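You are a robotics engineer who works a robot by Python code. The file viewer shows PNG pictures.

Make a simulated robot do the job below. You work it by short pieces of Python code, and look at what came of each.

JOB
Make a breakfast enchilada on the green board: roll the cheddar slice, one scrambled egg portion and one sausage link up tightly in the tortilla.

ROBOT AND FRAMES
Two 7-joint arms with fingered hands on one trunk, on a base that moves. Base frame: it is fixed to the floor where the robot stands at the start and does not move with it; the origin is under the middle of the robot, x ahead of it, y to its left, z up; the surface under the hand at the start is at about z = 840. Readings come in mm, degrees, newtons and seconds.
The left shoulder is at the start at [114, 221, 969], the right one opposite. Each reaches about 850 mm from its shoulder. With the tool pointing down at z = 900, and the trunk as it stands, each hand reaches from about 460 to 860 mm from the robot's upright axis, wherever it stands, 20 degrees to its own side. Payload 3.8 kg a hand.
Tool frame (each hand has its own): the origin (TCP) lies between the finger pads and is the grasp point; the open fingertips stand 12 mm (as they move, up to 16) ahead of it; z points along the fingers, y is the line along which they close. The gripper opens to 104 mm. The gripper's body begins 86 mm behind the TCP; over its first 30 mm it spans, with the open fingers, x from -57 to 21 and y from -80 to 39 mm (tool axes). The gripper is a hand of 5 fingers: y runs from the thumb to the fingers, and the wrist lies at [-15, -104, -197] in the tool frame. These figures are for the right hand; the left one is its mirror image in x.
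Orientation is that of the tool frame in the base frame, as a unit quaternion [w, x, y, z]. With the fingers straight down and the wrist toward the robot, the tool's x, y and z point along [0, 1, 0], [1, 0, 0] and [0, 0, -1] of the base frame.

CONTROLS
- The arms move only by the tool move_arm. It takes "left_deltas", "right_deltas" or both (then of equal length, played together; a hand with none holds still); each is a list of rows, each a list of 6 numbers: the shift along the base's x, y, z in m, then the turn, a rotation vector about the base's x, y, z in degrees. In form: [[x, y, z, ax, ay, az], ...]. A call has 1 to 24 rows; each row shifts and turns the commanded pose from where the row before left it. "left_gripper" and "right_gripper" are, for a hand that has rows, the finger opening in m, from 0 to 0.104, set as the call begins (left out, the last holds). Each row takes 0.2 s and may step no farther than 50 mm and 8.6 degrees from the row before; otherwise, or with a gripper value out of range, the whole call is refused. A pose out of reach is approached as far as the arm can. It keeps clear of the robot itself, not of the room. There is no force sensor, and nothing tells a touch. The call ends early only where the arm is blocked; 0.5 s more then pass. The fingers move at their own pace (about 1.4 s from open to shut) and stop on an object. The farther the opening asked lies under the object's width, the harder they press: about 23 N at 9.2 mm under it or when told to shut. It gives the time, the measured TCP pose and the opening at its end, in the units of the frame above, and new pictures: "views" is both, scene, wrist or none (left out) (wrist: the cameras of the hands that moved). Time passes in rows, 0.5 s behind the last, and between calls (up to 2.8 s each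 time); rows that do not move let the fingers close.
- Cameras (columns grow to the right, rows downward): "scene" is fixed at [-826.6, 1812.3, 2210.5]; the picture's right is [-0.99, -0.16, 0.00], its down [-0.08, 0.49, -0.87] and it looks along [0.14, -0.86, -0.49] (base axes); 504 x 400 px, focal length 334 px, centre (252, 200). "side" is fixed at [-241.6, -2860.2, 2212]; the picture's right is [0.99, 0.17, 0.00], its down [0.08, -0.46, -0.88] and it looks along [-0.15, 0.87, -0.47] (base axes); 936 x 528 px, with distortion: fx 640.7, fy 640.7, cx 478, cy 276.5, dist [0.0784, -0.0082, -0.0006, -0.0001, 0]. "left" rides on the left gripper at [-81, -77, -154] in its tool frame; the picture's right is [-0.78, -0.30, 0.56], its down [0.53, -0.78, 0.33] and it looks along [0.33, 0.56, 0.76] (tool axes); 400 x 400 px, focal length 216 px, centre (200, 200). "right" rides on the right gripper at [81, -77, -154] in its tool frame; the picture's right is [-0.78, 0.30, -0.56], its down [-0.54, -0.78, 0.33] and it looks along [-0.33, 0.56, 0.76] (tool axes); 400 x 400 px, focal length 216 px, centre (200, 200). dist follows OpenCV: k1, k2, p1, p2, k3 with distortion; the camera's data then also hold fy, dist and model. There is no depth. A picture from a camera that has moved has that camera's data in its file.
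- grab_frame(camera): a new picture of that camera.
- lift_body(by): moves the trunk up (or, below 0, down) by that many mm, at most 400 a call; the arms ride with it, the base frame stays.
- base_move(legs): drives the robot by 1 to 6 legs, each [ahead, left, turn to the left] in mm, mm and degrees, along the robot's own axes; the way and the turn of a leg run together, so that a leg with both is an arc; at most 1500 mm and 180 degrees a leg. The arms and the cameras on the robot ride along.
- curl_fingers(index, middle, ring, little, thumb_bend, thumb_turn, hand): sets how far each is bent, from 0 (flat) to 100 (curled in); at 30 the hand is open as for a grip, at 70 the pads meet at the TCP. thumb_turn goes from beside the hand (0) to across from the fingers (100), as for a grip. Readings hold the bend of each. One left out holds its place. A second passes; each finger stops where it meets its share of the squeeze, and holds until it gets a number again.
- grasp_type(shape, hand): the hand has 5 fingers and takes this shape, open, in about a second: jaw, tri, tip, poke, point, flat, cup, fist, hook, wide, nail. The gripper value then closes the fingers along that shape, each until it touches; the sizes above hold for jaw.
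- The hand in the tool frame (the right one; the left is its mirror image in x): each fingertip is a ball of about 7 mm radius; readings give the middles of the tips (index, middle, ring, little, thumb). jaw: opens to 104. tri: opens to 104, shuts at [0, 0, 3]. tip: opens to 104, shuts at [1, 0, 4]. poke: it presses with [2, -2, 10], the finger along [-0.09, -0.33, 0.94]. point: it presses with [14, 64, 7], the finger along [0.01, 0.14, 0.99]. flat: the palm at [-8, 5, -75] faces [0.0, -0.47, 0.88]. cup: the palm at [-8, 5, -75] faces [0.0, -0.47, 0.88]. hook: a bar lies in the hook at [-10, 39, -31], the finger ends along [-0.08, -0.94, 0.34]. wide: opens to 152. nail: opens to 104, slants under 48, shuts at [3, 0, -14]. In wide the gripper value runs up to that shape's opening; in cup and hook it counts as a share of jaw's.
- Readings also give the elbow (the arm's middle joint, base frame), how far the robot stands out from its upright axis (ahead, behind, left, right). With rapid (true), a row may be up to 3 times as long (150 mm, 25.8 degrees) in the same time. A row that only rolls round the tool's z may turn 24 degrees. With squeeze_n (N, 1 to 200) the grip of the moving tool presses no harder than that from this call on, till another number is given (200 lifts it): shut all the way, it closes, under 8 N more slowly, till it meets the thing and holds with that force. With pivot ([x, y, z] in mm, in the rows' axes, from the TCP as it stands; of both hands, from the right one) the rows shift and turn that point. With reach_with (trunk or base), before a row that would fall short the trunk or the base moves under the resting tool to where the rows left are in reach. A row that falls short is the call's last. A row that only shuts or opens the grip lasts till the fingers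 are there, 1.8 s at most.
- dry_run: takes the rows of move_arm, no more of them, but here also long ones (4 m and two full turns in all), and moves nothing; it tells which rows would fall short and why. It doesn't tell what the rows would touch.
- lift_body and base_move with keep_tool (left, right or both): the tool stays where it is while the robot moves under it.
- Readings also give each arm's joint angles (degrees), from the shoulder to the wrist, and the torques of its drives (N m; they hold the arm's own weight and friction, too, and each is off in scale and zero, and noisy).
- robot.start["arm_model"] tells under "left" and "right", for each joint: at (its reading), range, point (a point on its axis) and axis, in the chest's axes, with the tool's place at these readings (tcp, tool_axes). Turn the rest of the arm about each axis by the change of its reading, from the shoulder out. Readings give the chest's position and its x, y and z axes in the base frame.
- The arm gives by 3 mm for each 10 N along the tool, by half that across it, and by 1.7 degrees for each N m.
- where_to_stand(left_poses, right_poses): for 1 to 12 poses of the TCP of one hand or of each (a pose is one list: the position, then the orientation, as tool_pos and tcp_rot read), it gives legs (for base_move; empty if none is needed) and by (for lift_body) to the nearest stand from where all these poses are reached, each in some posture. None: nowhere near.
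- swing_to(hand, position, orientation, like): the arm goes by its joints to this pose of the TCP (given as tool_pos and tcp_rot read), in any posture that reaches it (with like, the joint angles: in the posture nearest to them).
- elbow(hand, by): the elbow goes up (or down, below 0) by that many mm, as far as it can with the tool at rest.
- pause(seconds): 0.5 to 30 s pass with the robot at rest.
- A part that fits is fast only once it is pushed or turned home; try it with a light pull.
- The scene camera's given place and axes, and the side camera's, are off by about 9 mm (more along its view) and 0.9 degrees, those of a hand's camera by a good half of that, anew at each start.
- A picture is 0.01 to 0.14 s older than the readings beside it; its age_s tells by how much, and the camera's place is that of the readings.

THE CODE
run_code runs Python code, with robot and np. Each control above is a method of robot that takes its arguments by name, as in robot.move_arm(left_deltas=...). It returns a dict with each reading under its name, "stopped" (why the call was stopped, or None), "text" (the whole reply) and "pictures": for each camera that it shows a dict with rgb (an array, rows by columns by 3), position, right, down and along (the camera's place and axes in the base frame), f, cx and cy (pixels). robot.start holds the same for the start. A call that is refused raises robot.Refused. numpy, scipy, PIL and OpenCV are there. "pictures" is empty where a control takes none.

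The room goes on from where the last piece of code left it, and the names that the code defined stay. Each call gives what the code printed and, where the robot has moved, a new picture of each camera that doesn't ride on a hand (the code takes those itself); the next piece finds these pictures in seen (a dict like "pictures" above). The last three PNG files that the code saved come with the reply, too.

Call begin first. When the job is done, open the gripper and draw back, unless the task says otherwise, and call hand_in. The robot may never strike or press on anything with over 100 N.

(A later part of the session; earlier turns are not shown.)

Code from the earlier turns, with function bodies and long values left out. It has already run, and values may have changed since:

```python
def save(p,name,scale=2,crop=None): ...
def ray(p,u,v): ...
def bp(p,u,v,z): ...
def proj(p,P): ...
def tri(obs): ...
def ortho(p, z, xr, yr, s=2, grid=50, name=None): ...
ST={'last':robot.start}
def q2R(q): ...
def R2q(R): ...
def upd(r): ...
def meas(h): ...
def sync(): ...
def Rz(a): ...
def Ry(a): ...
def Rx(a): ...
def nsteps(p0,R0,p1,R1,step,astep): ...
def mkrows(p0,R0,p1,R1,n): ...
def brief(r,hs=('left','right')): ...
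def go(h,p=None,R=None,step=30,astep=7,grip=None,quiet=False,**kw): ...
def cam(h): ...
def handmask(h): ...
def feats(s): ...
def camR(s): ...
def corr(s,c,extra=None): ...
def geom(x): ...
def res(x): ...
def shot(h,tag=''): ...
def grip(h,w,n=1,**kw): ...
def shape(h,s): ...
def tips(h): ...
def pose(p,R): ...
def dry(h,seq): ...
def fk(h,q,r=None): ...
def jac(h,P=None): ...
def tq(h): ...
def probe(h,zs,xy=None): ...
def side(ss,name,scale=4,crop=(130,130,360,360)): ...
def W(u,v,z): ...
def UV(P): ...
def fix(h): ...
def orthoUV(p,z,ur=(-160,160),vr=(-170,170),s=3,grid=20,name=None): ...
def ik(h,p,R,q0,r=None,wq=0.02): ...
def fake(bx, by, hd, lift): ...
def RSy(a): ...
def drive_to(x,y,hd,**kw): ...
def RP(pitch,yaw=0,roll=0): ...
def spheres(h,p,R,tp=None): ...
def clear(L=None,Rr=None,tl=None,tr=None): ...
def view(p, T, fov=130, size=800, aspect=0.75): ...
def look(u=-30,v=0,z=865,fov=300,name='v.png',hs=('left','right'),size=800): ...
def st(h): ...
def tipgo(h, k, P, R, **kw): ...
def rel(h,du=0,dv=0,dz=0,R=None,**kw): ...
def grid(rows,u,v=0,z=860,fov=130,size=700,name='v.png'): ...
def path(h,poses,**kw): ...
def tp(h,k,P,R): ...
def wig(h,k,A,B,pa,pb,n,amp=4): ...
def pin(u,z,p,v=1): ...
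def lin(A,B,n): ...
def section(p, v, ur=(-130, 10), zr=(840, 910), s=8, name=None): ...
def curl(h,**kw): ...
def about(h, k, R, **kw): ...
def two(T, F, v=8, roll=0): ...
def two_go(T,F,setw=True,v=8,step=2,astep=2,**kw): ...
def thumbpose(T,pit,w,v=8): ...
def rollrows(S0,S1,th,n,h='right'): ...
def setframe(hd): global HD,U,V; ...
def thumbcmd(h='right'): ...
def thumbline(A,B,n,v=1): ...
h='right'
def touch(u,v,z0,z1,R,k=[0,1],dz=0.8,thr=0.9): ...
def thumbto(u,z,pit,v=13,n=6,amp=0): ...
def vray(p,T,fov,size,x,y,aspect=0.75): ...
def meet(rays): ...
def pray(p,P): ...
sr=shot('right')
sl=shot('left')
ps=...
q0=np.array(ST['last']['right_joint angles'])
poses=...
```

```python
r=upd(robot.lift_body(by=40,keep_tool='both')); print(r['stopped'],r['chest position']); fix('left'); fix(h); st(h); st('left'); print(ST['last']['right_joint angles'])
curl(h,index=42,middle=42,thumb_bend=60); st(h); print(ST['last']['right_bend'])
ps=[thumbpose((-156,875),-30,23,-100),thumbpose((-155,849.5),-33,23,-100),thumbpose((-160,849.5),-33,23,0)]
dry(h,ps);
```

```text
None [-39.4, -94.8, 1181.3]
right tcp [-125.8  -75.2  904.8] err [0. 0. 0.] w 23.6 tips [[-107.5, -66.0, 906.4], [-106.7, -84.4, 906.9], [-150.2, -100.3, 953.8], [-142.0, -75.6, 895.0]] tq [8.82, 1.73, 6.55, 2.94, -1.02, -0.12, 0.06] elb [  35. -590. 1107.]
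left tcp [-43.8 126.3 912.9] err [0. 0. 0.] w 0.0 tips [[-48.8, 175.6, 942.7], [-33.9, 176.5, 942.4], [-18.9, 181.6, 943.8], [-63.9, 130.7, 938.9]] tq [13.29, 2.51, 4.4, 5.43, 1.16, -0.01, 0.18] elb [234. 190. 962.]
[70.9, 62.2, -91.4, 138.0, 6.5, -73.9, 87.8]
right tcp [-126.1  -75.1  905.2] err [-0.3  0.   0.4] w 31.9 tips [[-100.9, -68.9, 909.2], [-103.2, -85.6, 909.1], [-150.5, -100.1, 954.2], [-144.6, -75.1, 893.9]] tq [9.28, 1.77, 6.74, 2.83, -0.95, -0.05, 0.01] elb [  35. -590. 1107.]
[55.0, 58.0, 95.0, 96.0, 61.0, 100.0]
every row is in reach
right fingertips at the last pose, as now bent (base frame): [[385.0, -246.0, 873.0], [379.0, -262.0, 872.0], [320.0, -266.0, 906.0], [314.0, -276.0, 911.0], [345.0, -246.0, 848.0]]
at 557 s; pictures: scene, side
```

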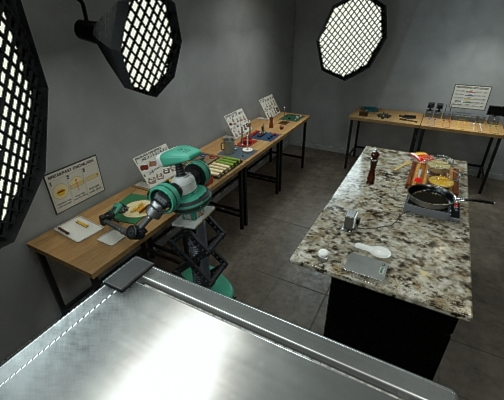

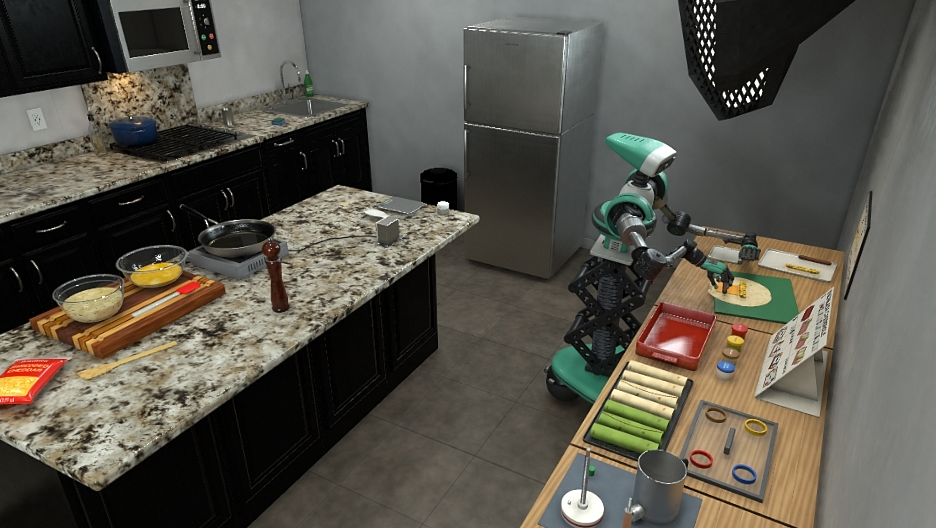

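```python
curl(h,index=33,middle=33,thumb_bend=61); upd(robot.pause(seconds=2.5)); st(h); print(ST['last']['right_bend'])
fix(h)
tipgo(h,4,W(-158,-98,872),RP(-31),step=6,astep=2,quiet=True); st(h); fix(h)
tipgo(h,4,W(-157,-98,850),RP(-33),step=3,astep=2,quiet=True); st(h); print(ST['last']['right_joint angles'])
sr=shot('right'); sl=shot('left')
orthoUV(sr,851,ur=(-200,-100),vr=(-150,50),s=6,grid=10,name='o.png')
grid([[sl,sr]],-155,-70,853,fov=140,size=800)
```

```text
right tcp [-126.1  -75.1  905.3] err [-0.3  0.   0.5] w 54.2 tips [[-77.7, -68.8, 917.8], [-74.0, -86.3, 919.2], [-150.5, -100.1, 954.3], [-141.9, -74.4, 896.6]] tq [9.46, 2.01, 6.46, 2.71, -0.97, -0.01, 0.0] elb [  35. -590. 1107.]
[35.0, 34.0, 95.0, 96.0, 62.0, 100.0]
right tcp [-144.8  -99.5  885. ] err [-0.7 -0.8  1.5] w 58.8 tips [[-96.7, -94.1, 908.5], [-95.8, -110.1, 909.9], [-177.9, -124.7, 928.5], [-159.2, -99.2, 872.6]] tq [7.91, 2.41, 5.69, 3.75, -0.92, -0.29, -0.01] elb [  -5. -598. 1097.]
right tcp [-141.9  -97.5  863. ] err [1.1 0.8 0.1] w 58.1 tips [[-94.5, -92.3, 887.7], [-93.6, -108.3, 889.2], [-176.2, -122.6, 905.6], [-156.0, -97.2, 850.2]] tq [7.07, 2.37, 5.28, 3.64, -0.99, -0.21, 0.05] elb [  -2. -591. 1081.]
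[58.6, 66.2, -98.5, 136.2, -26.5, -71.0, 101.3]
at 565 s; pictures: scene, side, o.png, v.png
```

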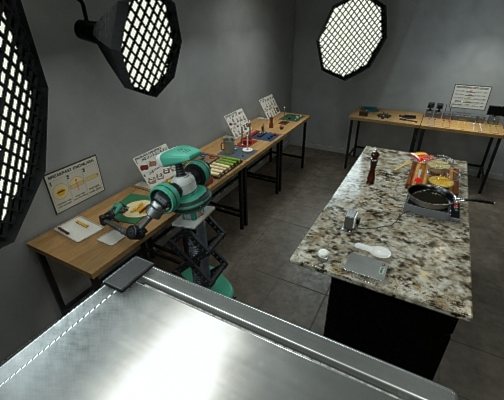

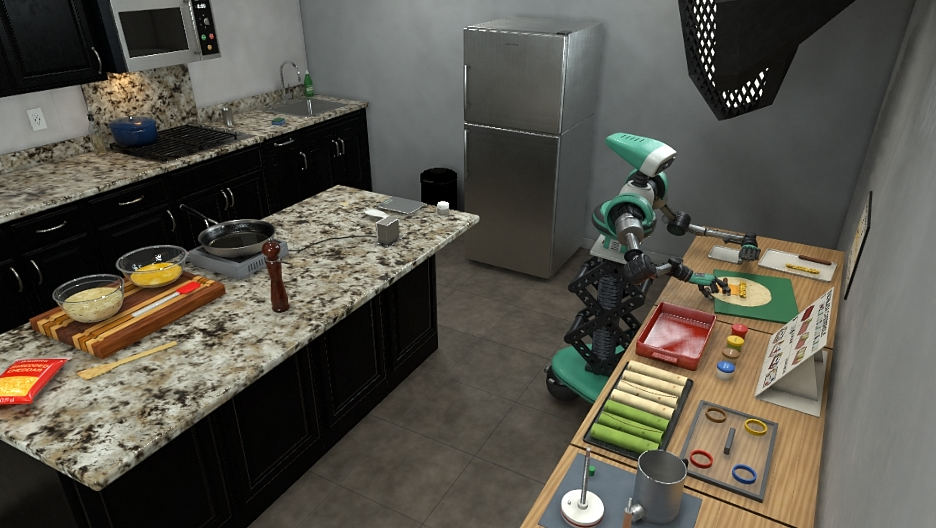

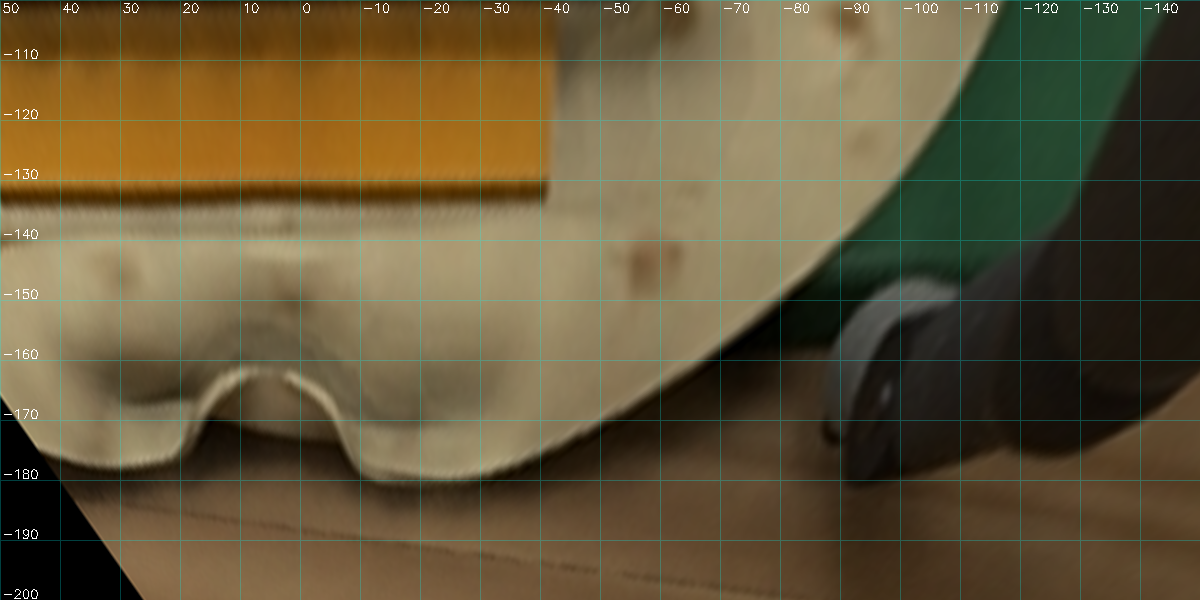

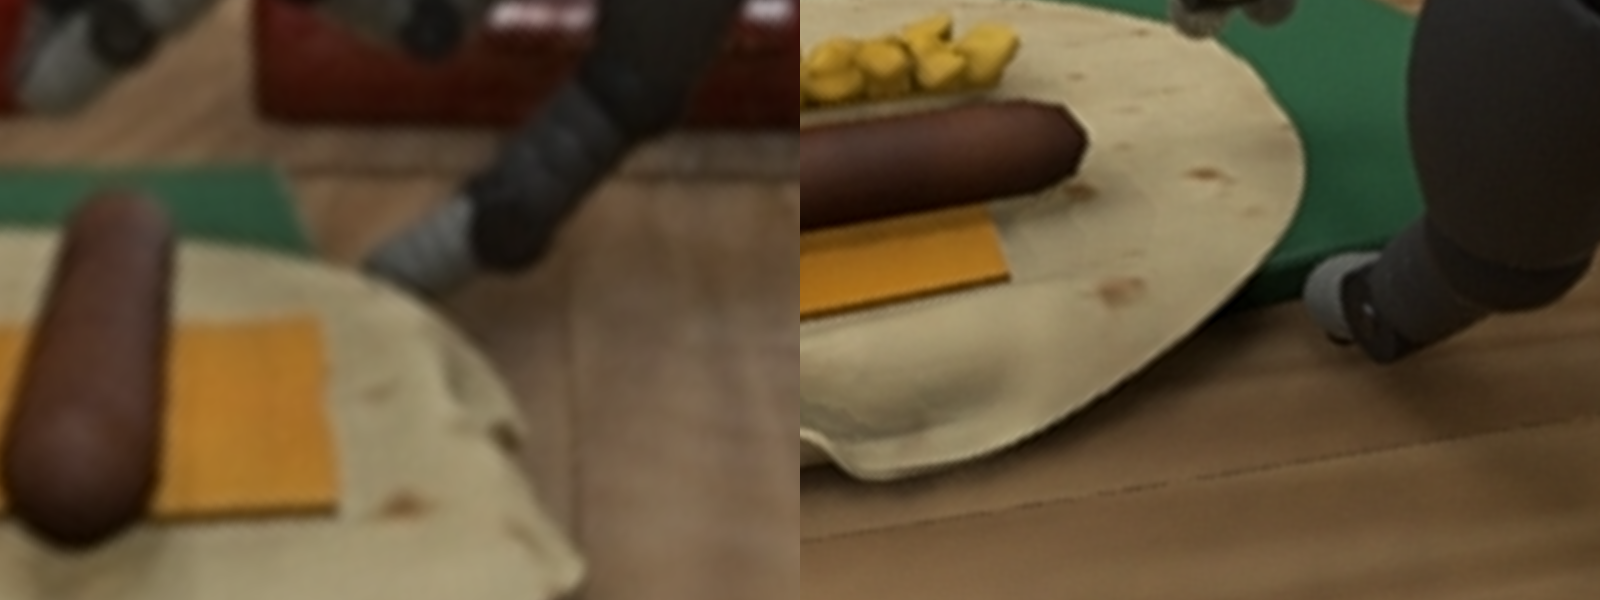

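```python
fix(h)
thumbto(-154,849.0,-34,v=-90,n=4)
thumbto(-154.5,849.0,-34,v=-74,n=8)
s1=shot('left'); r1=shot('right')
thumbto(-156,849.2,-34,v=-60,n=8)
s2=shot('left'); r2=shot('right')
grid([[s1,r1],[s2,r2]],-155,-55,855,fov=110,size=700)
```

```text
right tcp [-140.   -91.4  860.9] err [ 0.2 -1.1 -1.3] w 56.4 tips [[-93.2, -86.1, 886.7], [-92.3, -102.1, 888.2], [-175.3, -116.7, 902.7], [-153.5, -90.5, 849.6]] tq [7.67, 2.09, 5.57, 3.72, -0.99, -0.32, 0.04] elb [   6. -590. 1082.]
right tcp [-140.   -77.   858.6] err [ 1.1 -2.1 -1.8] w 55.3 tips [[-93.1, -71.7, 884.3], [-92.2, -87.7, 885.8], [-175.1, -102.3, 900.4], [-152.2, -76.5, 849.6]] tq [7.6, 1.96, 5.17, 3.95, -1.09, -0.24, 0.03] elb [  19. -583. 1073.]
right tcp [-142.8  -61.6  858.8] err [ 1.  -1.1  0.5] w 55.3 tips [[-96.0, -56.4, 884.7], [-95.2, -72.4, 886.2], [-178.2, -86.6, 900.5], [-156.0, -61.6, 848.7]] tq [6.54, 1.52, 3.84, 3.63, -0.34, 0.14, 0.01] elb [  31. -574. 1061.]
at 570 s; pictures: scene, side, v.png
```

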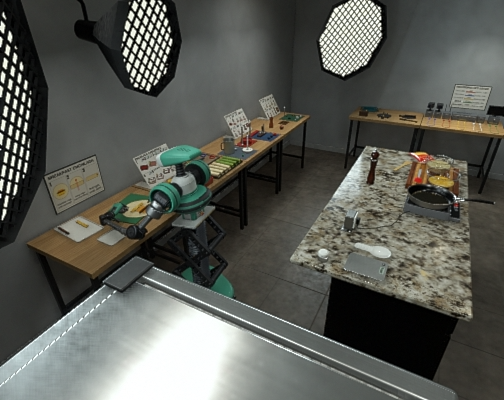

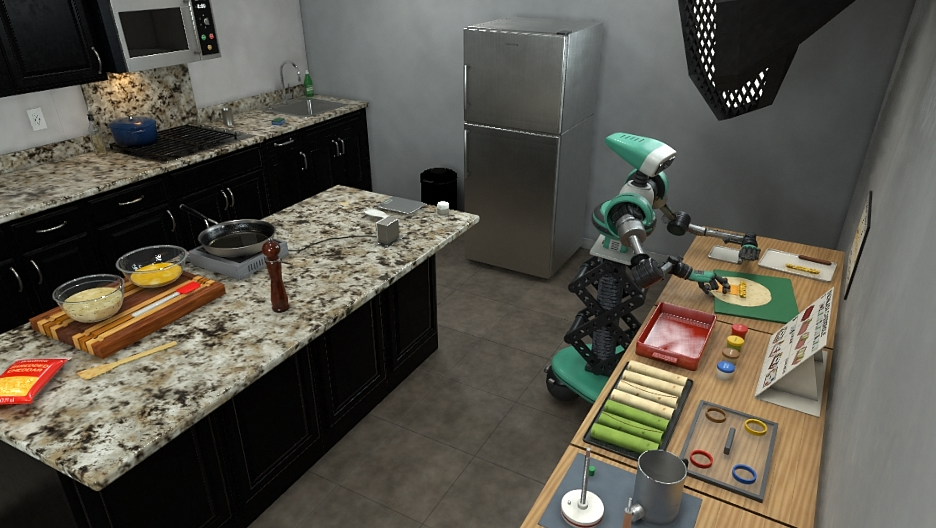

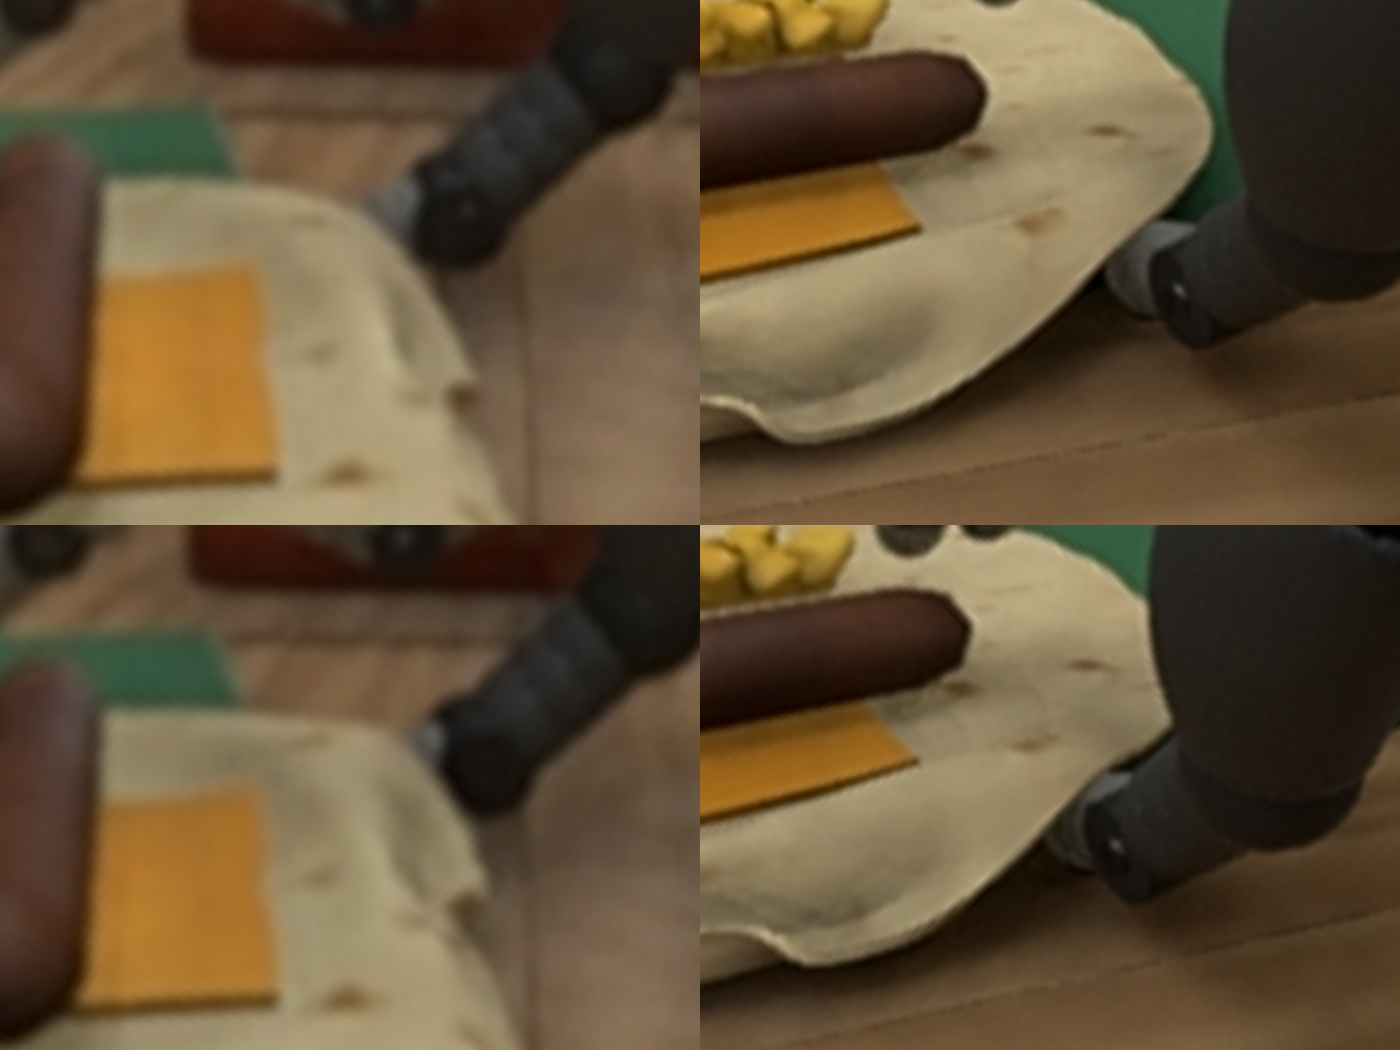

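```python
thumbto(-158,850.8,-34,v=-35,n=12)
s1=shot('left'); r1=shot('right')
thumbto(-159.5,851.2,-34,v=-12,n=12)
s2=shot('left'); r2=shot('right')
grid([[s1,r1],[s2,r2]],-155,-15,857,fov=110,size=700)
```

```text
right tcp [-145.8  -36.5  859.7] err [-1.  -1.5 -1.2] w 56.2 tips [[-98.9, -31.1, 885.4], [-98.0, -47.1, 886.9], [-180.9, -61.8, 901.5], [-159.1, -35.8, 848.6]] tq [7.75, 1.38, 5.26, 4.3, -0.84, -0.17, -0.02] elb [  47. -562. 1048.]
right tcp [-145.2  -14.2  860.9] err [ 1.1 -1.5 -1.4] w 57.3 tips [[-98.3, -8.8, 886.6], [-97.4, -24.8, 888.1], [-180.3, -39.5, 902.7], [-159.0, -14.8, 849.5]] tq [8.43, 0.93, 5.23, 4.47, -0.83, -0.11, -0.02] elb [  65. -544. 1036.]
at 575 s; pictures: scene, side, v.png
```

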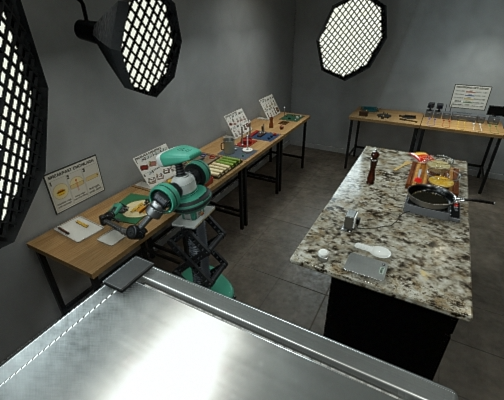

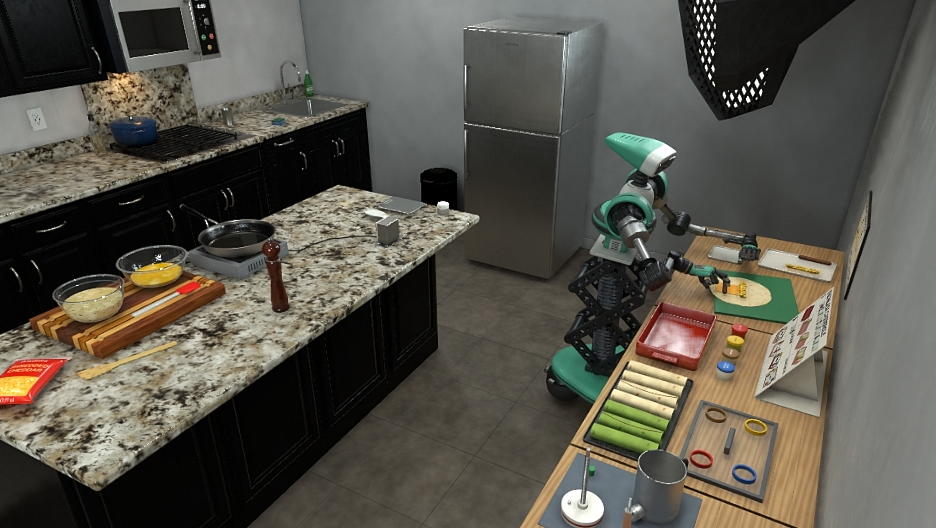

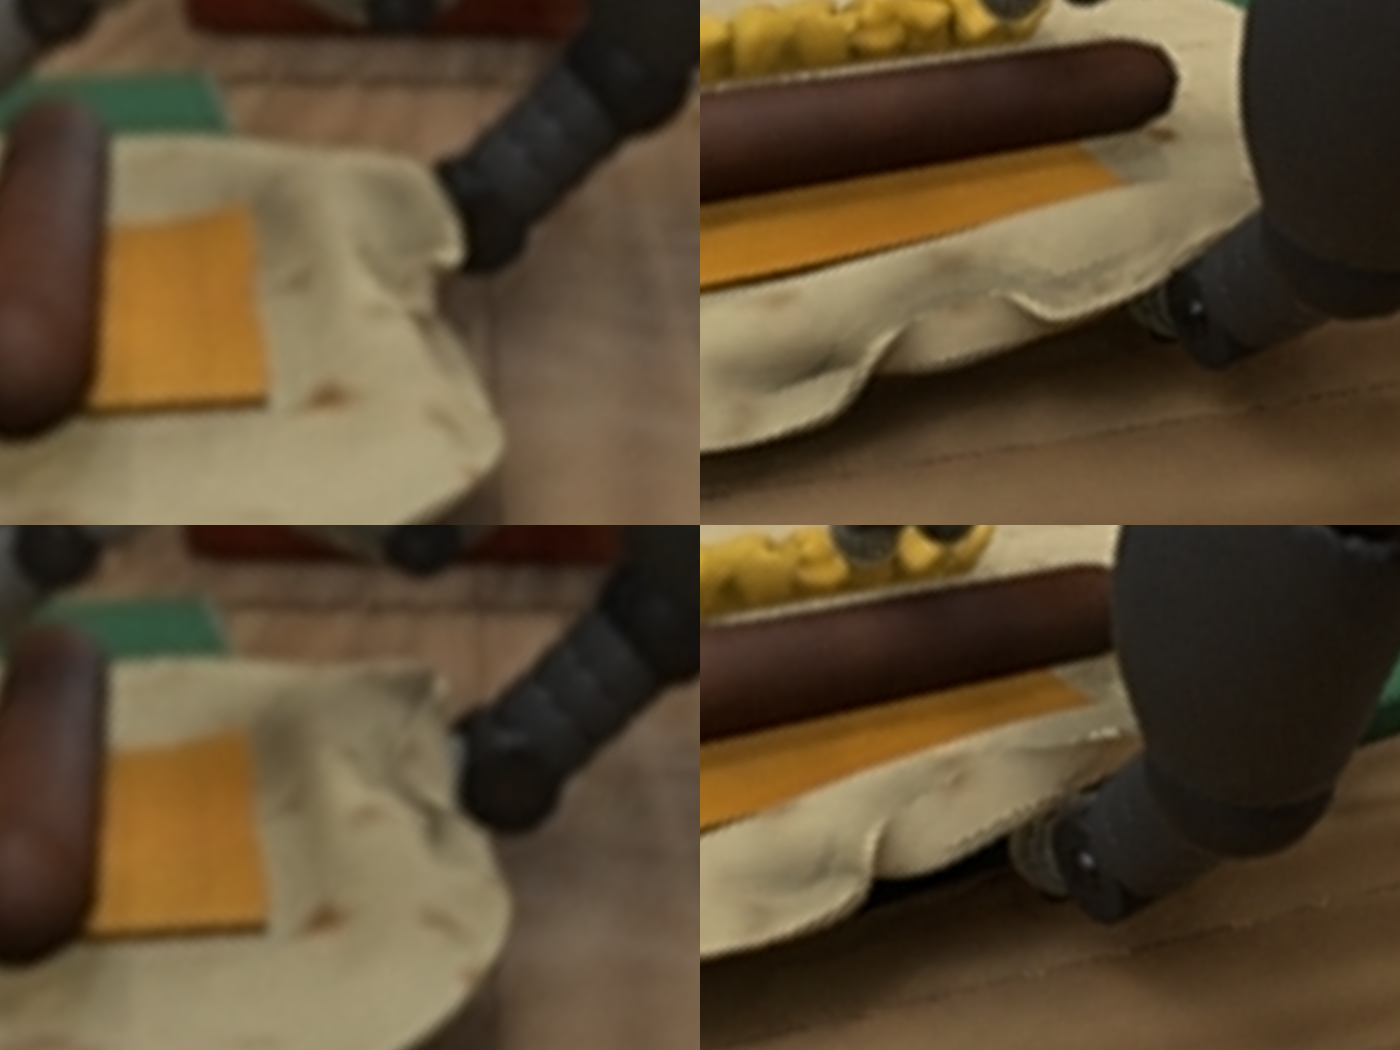

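```python
thumbto(-159,856,-34,v=-4,n=6)
thumbto(-156,861,-34,v=4,n=6)
s1=shot('left'); r1=shot('right')
thumbto(-148,861,-34,v=4,n=16,amp=6)
s2=shot('left'); r2=shot('right')
grid([[s1,r1],[s2,r2]],-145,4,865,fov=110,size=700)
```

```text
right tcp [-144.2   -4.5  866.8] err [ 1.1 -1.1 -0.6] w 58.4 tips [[-97.4, 0.7, 892.7], [-96.5, -15.3, 894.2], [-179.5, -29.7, 908.6], [-158.6, -4.1, 854.8]] tq [8.69, 1.01, 5.87, 4.27, -1.14, -0.22, 0.03] elb [  74. -543. 1033.]
right tcp [-140.4    1.7  870.3] err [ 1.1 -1.9 -2.7] w 58.5 tips [[-93.6, 7.0, 896.2], [-92.8, -8.9, 897.7], [-175.7, -23.4, 912.1], [-154.9, 2.1, 858.3]] tq [8.96, 0.54, 5.93, 4.28, -1.2, -0.18, 0.02] elb [  79. -534. 1031.]
right tcp [-135.4    2.4  873.6] err [-1.9 -1.2  0.6] w 62.1 tips [[-88.7, 7.7, 899.6], [-87.8, -8.3, 901.1], [-170.8, -22.9, 915.2], [-153.4, -0.8, 859.3]] tq [9.61, 0.48, 6.02, 2.08, -0.82, 0.17, 0.02] elb [  79. -538. 1033.]
at 583 s; pictures: scene, side, v.png
```

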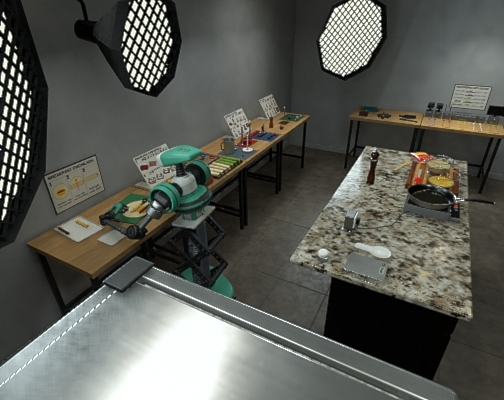

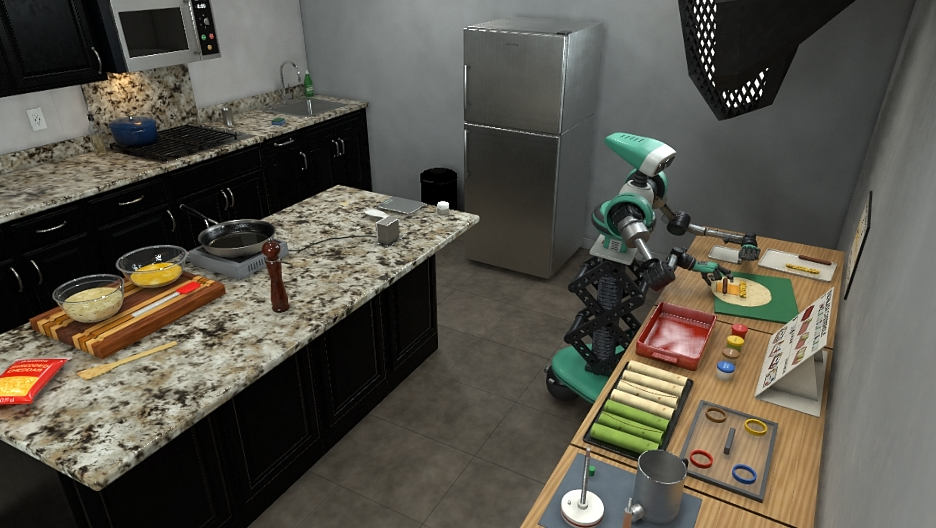

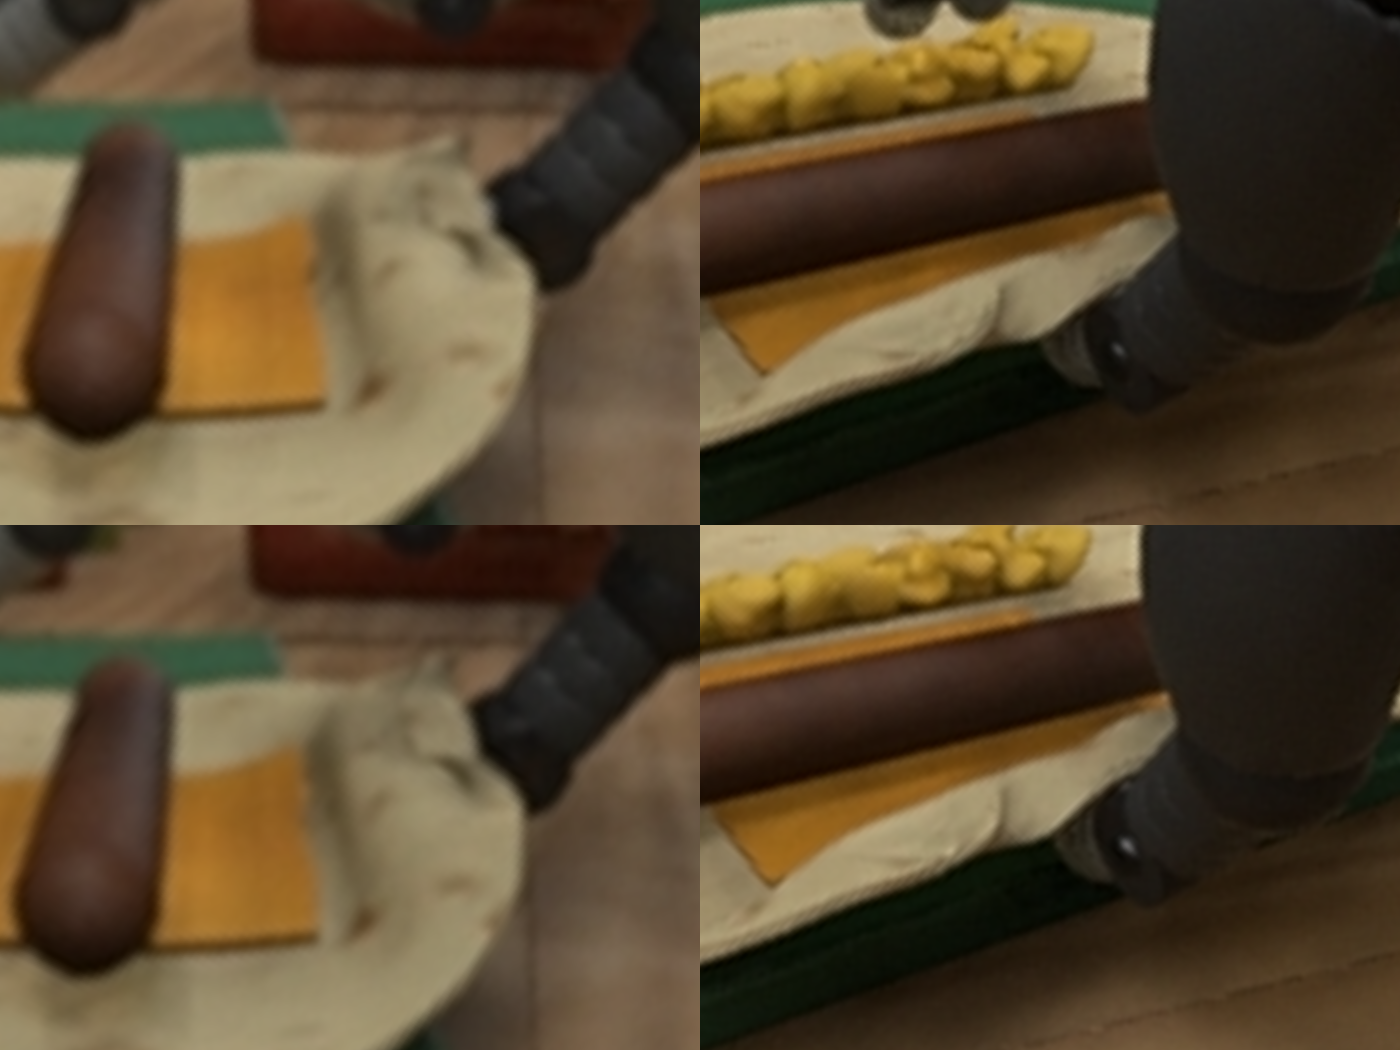

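```python
rel(h,du=-3,dz=2,step=1.5,quiet=True); st(h)
rel(h,dz=3,step=1.5,quiet=True); fix(h); st(h)
thumbto(-146,866,-34,v=4,n=8)
s1=shot('left'); r1=shot('right')
thumbto(-139,871,-34,v=4,n=8)
s2=shot('left'); r2=shot('right')
grid([[s1,r1],[s2,r2]],-135,4,872,fov=120,size=700)
```

```text
right tcp [-135.3    1.   875.3] err [ 1.3 -2.6  0.3] w 61.8 tips [[-88.6, 6.2, 901.4], [-87.7, -9.8, 902.9], [-170.8, -24.2, 916.9], [-153.6, -1.2, 860.7]] tq [9.0, 0.99, 5.94, 4.62, -1.2, -0.21, -0.03] elb [  79. -538. 1033.]
right tcp [-136.5    2.7  877.3] err [0. 0. 0.] w 61.8 tips [[-89.8, 7.9, 903.5], [-89.0, -8.1, 904.9], [-172.1, -22.6, 918.8], [-154.8, 0.5, 862.6]] tq [9.88, 0.34, 5.74, 4.37, -1.0, -0.27, -0.02] elb [  79. -538. 1033.]
right tcp [-126.3    6.   879.9] err [ 1.3 -0.2 -0.7] w 61.8 tips [[-79.5, 11.6, 905.8], [-78.6, -4.4, 907.4], [-161.6, -18.8, 921.9], [-144.7, 3.6, 865.3]] tq [10.34, 0.86, 6.37, 4.33, -1.06, -0.19, -0.03] elb [  86. -536. 1031.]
right tcp [-119.9    3.8  885.4] err [ 0.7 -2.4 -0.2] w 61.8 tips [[-73.1, 9.4, 911.2], [-72.2, -6.6, 912.8], [-155.1, -21.1, 927.4], [-138.3, 1.4, 870.9]] tq [10.32, 0.41, 6.42, 3.65, -1.03, -0.14, -0.07] elb [  89. -536. 1039.]
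at 589 s; pictures: scene, side, v.png
```

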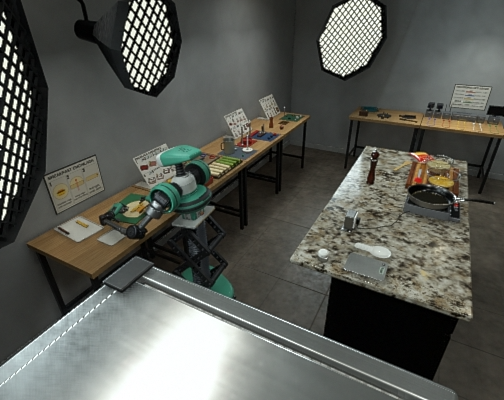

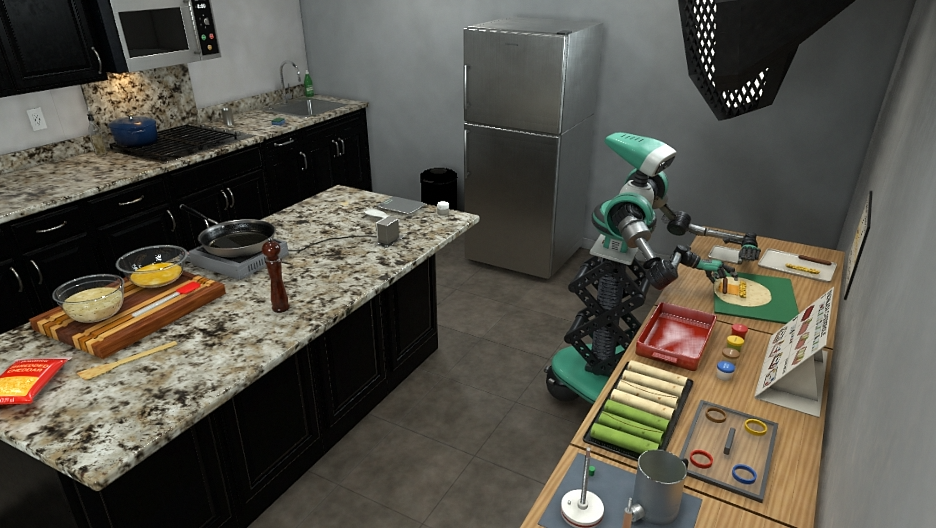

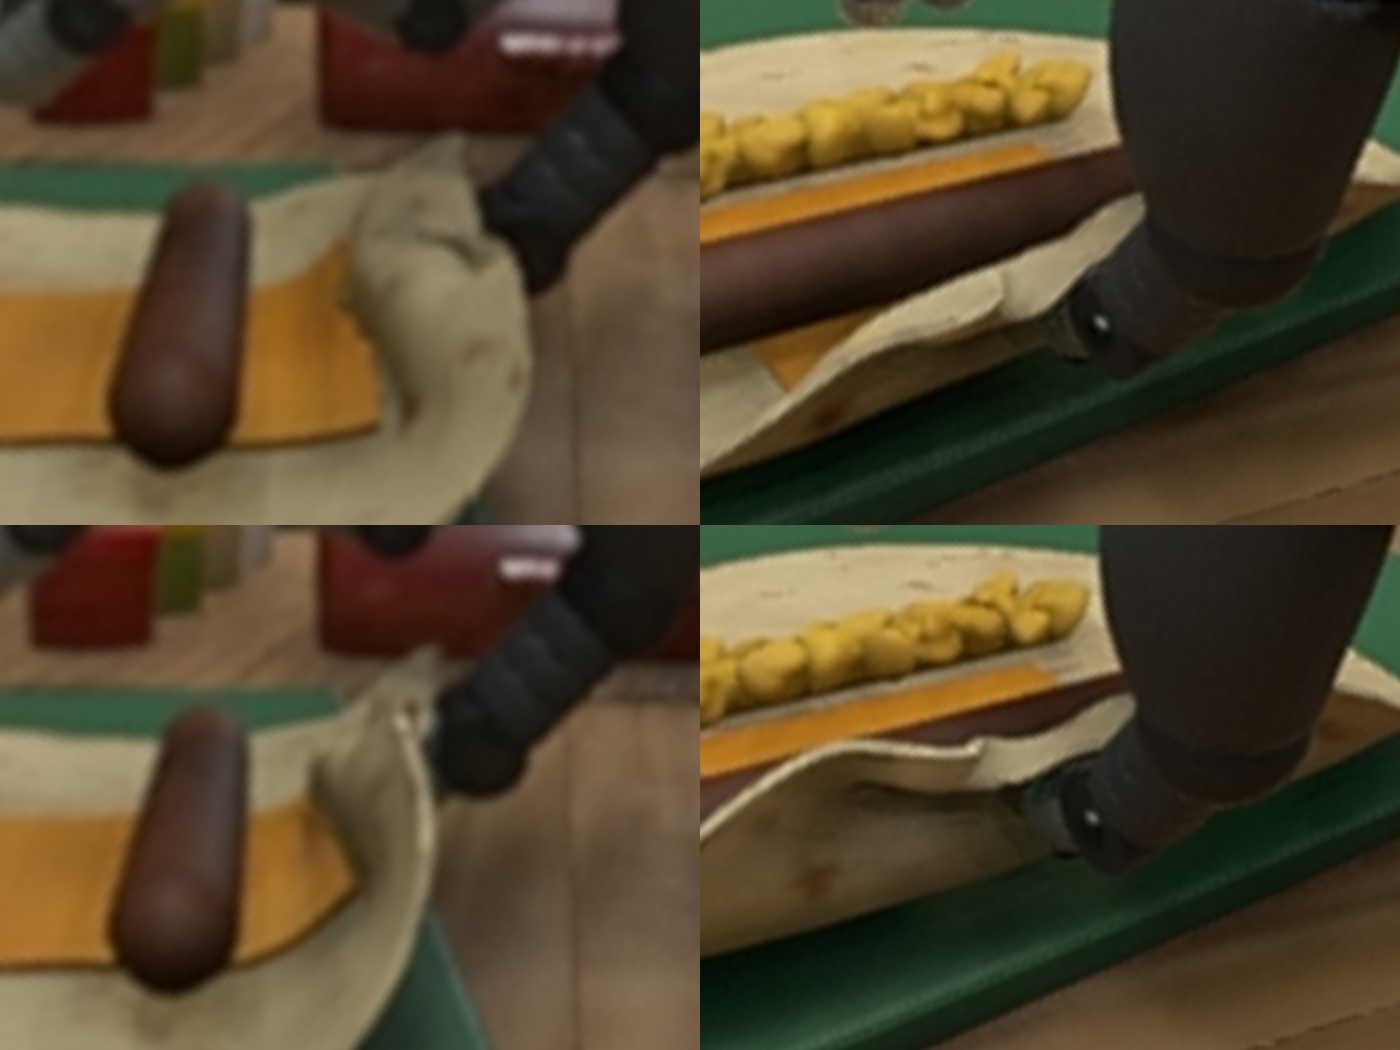

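```python
thumbto(-131,877,-34,v=5,n=6)
s1=shot('left'); r1=shot('right')
thumbto(-121,882,-34,v=5,n=6)
s2=shot('left'); r2=shot('right')
grid([[s1,r1],[s2,r2]],-120,4,875,fov=130,size=700)
```

```text
right tcp [-112.9    5.2  889.7] err [-0.3 -2.  -1.9] w 61.8 tips [[-66.0, 10.8, 915.5], [-65.2, -5.2, 917.1], [-148.1, -19.8, 931.7], [-131.3, 2.8, 875.2]] tq [10.75, 0.4, 6.59, 3.7, -1.06, -0.07, -0.05] elb [  91. -534. 1043.]
right tcp [-103.5    6.5  895.6] err [-0.9 -0.7 -1. ] w 61.8 tips [[-56.7, 12.1, 921.4], [-55.8, -3.9, 923.0], [-138.7, -18.5, 937.6], [-121.9, 4.1, 881.1]] tq [10.65, 0.38, 6.48, 3.48, -1.04, -0.05, -0.03] elb [  94. -534. 1044.]
at 592 s; pictures: scene, side, v.png
```

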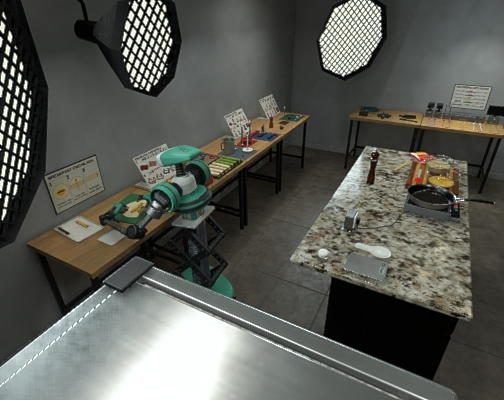

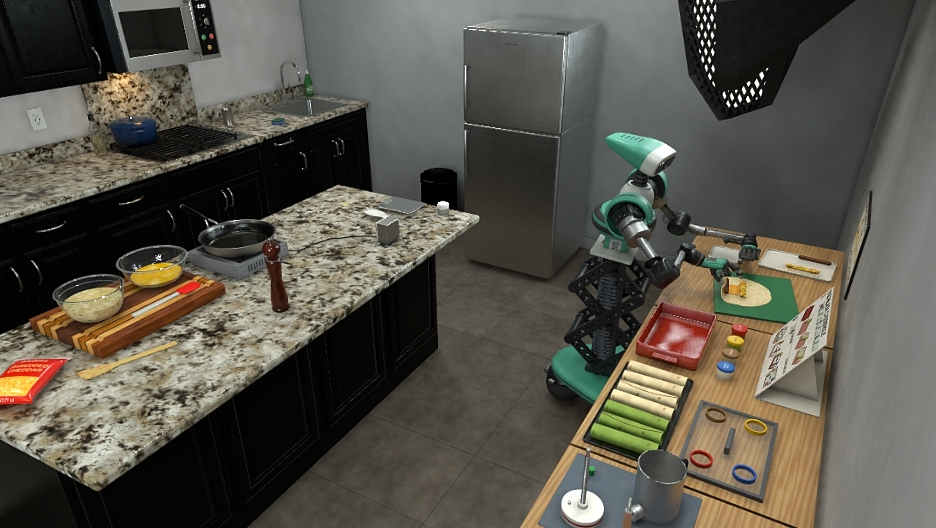

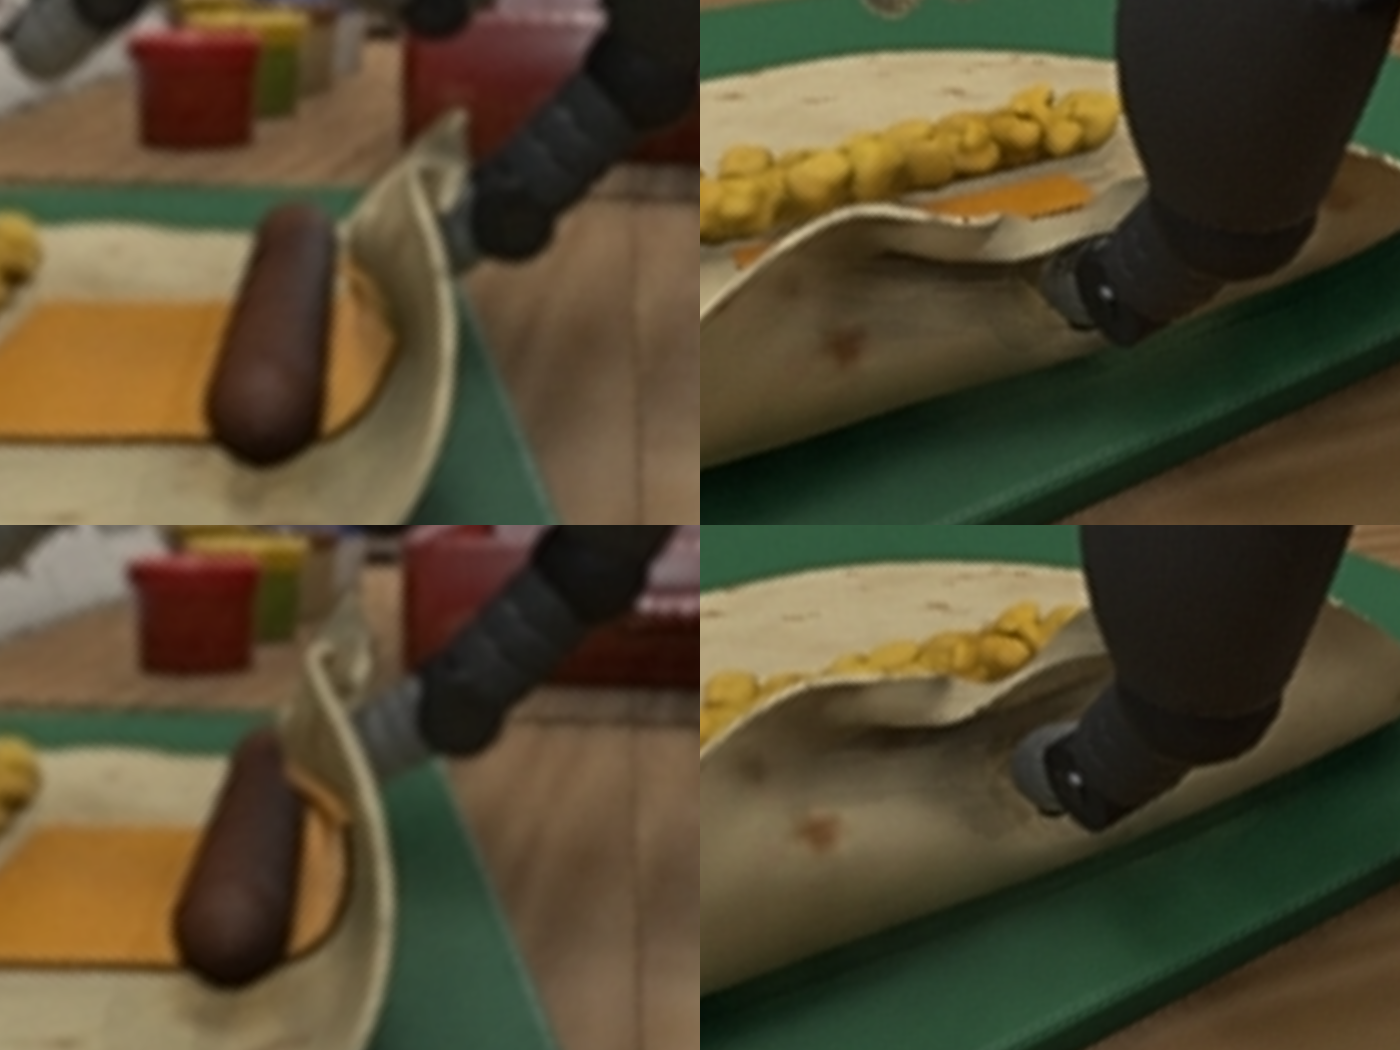

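```python
ps=[]
for i,(dv) in enumerate([5,10,12,7,0,-7,-12,-7,0,7,12,7,0,-7,-10,-5,0]):
    t=(i+1)/17
    ps.append(tp(h,4,W(-121-3*t,5+dv,882-8*t),RP(-34)))
path(h,ps); st(h)
s1=shot('left'); r1=shot('right')
grid([[s1,r1]],-115,4,875,fov=130,size=800)
section(s1,50,ur=(-150,-40),zr=(845,915),s=8,name='s.png');
```

```text
right tcp [-105.3    5.5  887.8] err [ 0.3 -1.7 -0.8] w 61.9 tips [[-58.5, 11.1, 913.6], [-57.6, -4.9, 915.2], [-140.5, -19.4, 929.8], [-121.8, 3.3, 873.3]] tq [9.78, -0.03, 6.28, 3.6, -1.21, -0.13, 0.05] elb [  92. -534. 1042.]
at 596 s; pictures: scene, side, v.png, s.png
```

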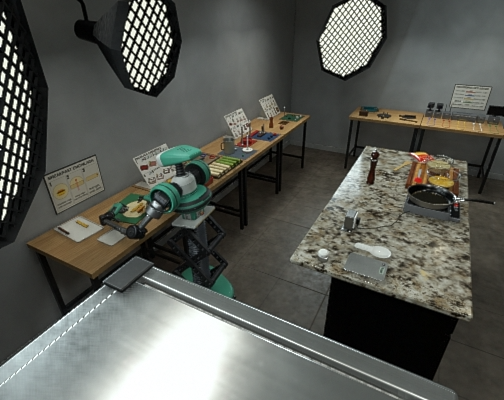

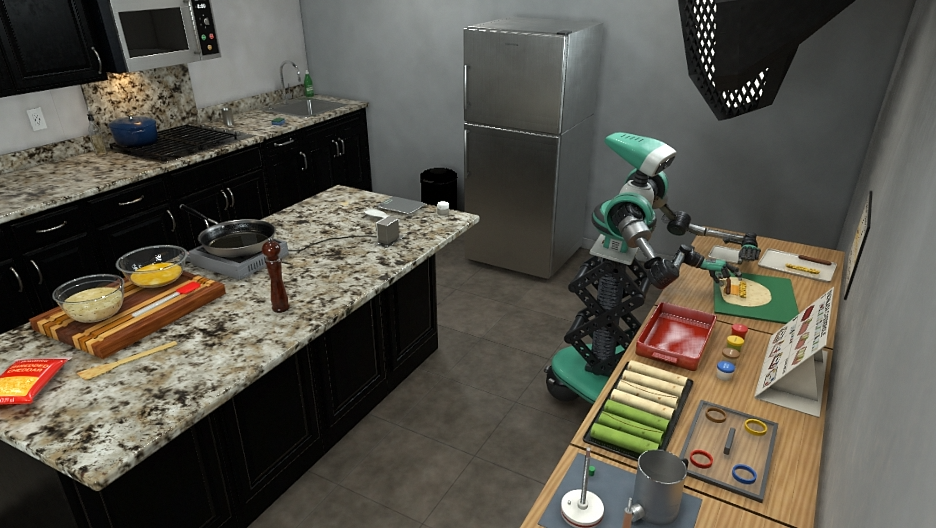

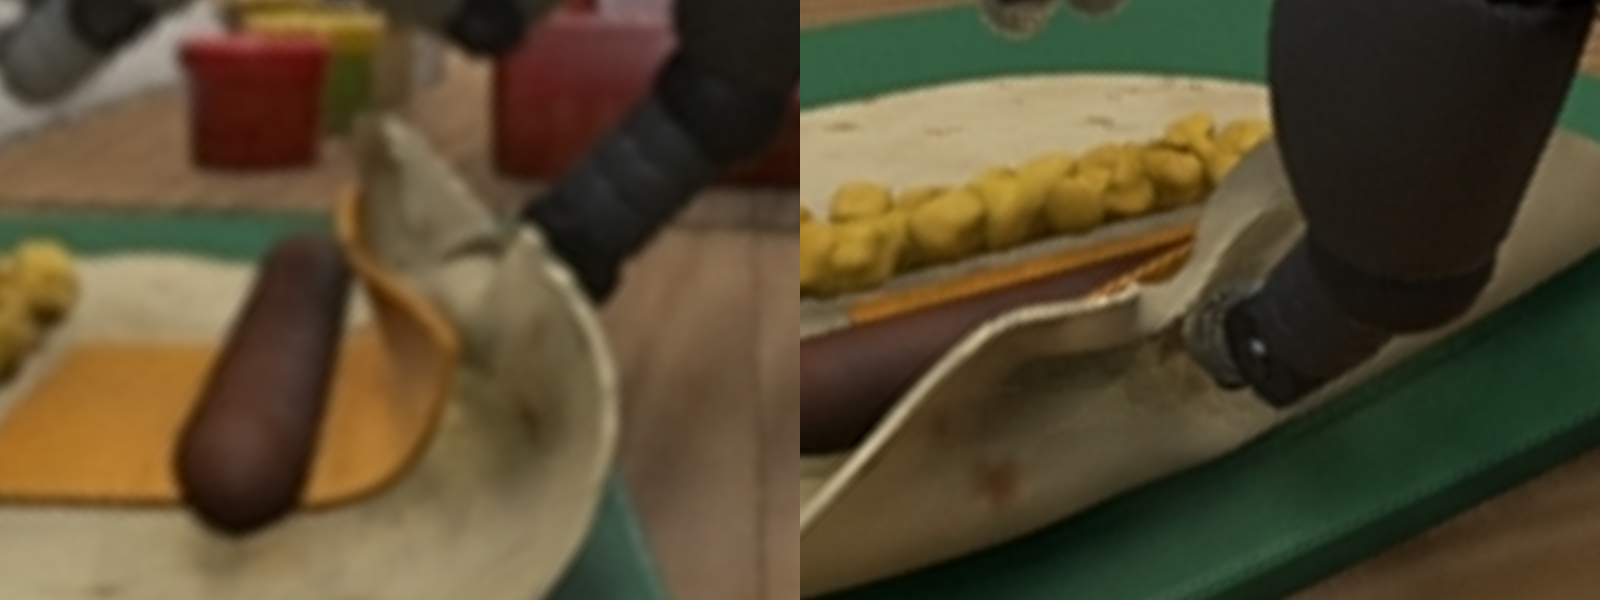

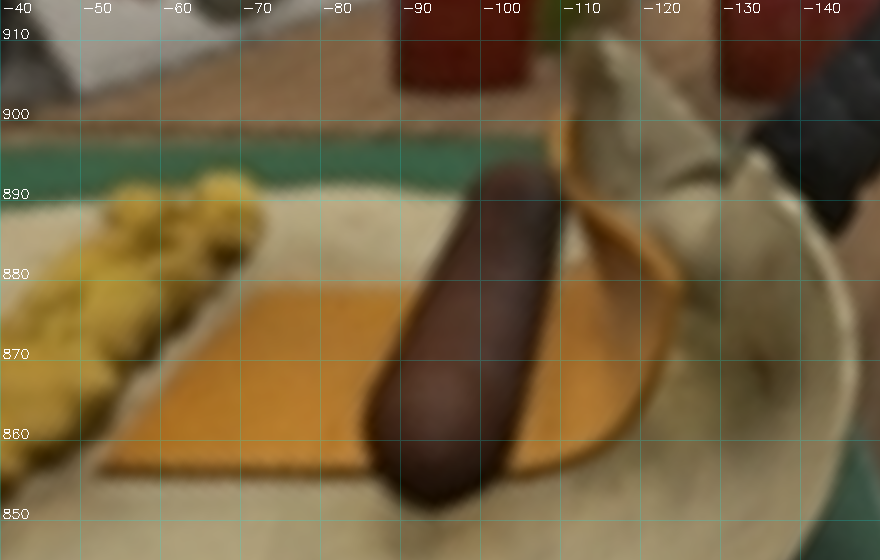

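```python
thumbto(-121,882,-34,v=6,n=6)
s1=shot('left'); r1=shot('right')
thumbto(-113,887,-34,v=7,n=6)
s2=shot('left'); r2=shot('right')
grid([[s1,r1],[s2,r2]],-112,4,877,fov=140,size=700)
```

```text
right tcp [-104.2    6.9  894.3] err [ 0.3 -1.1 -2.3] w 61.9 tips [[-57.4, 12.4, 920.1], [-56.6, -3.6, 921.8], [-139.6, -17.9, 936.3], [-120.7, 4.8, 879.7]] tq [10.99, 0.11, 6.61, 3.8, -1.09, -0.18, -0.07] elb [  96. -535. 1044.]
right tcp [-96.6   7.1 898.7] err [-0.1 -1.9 -2.9] w 61.9 tips [[-49.8, 12.6, 924.5], [-49.0, -3.4, 926.2], [-132.0, -17.7, 940.7], [-113.1, 4.9, 884.1]] tq [11.12, -0.15, 6.68, 3.7, -1.1, -0.09, -0.03] elb [  97. -531. 1045.]
at 600 s; pictures: scene, side, v.png
```

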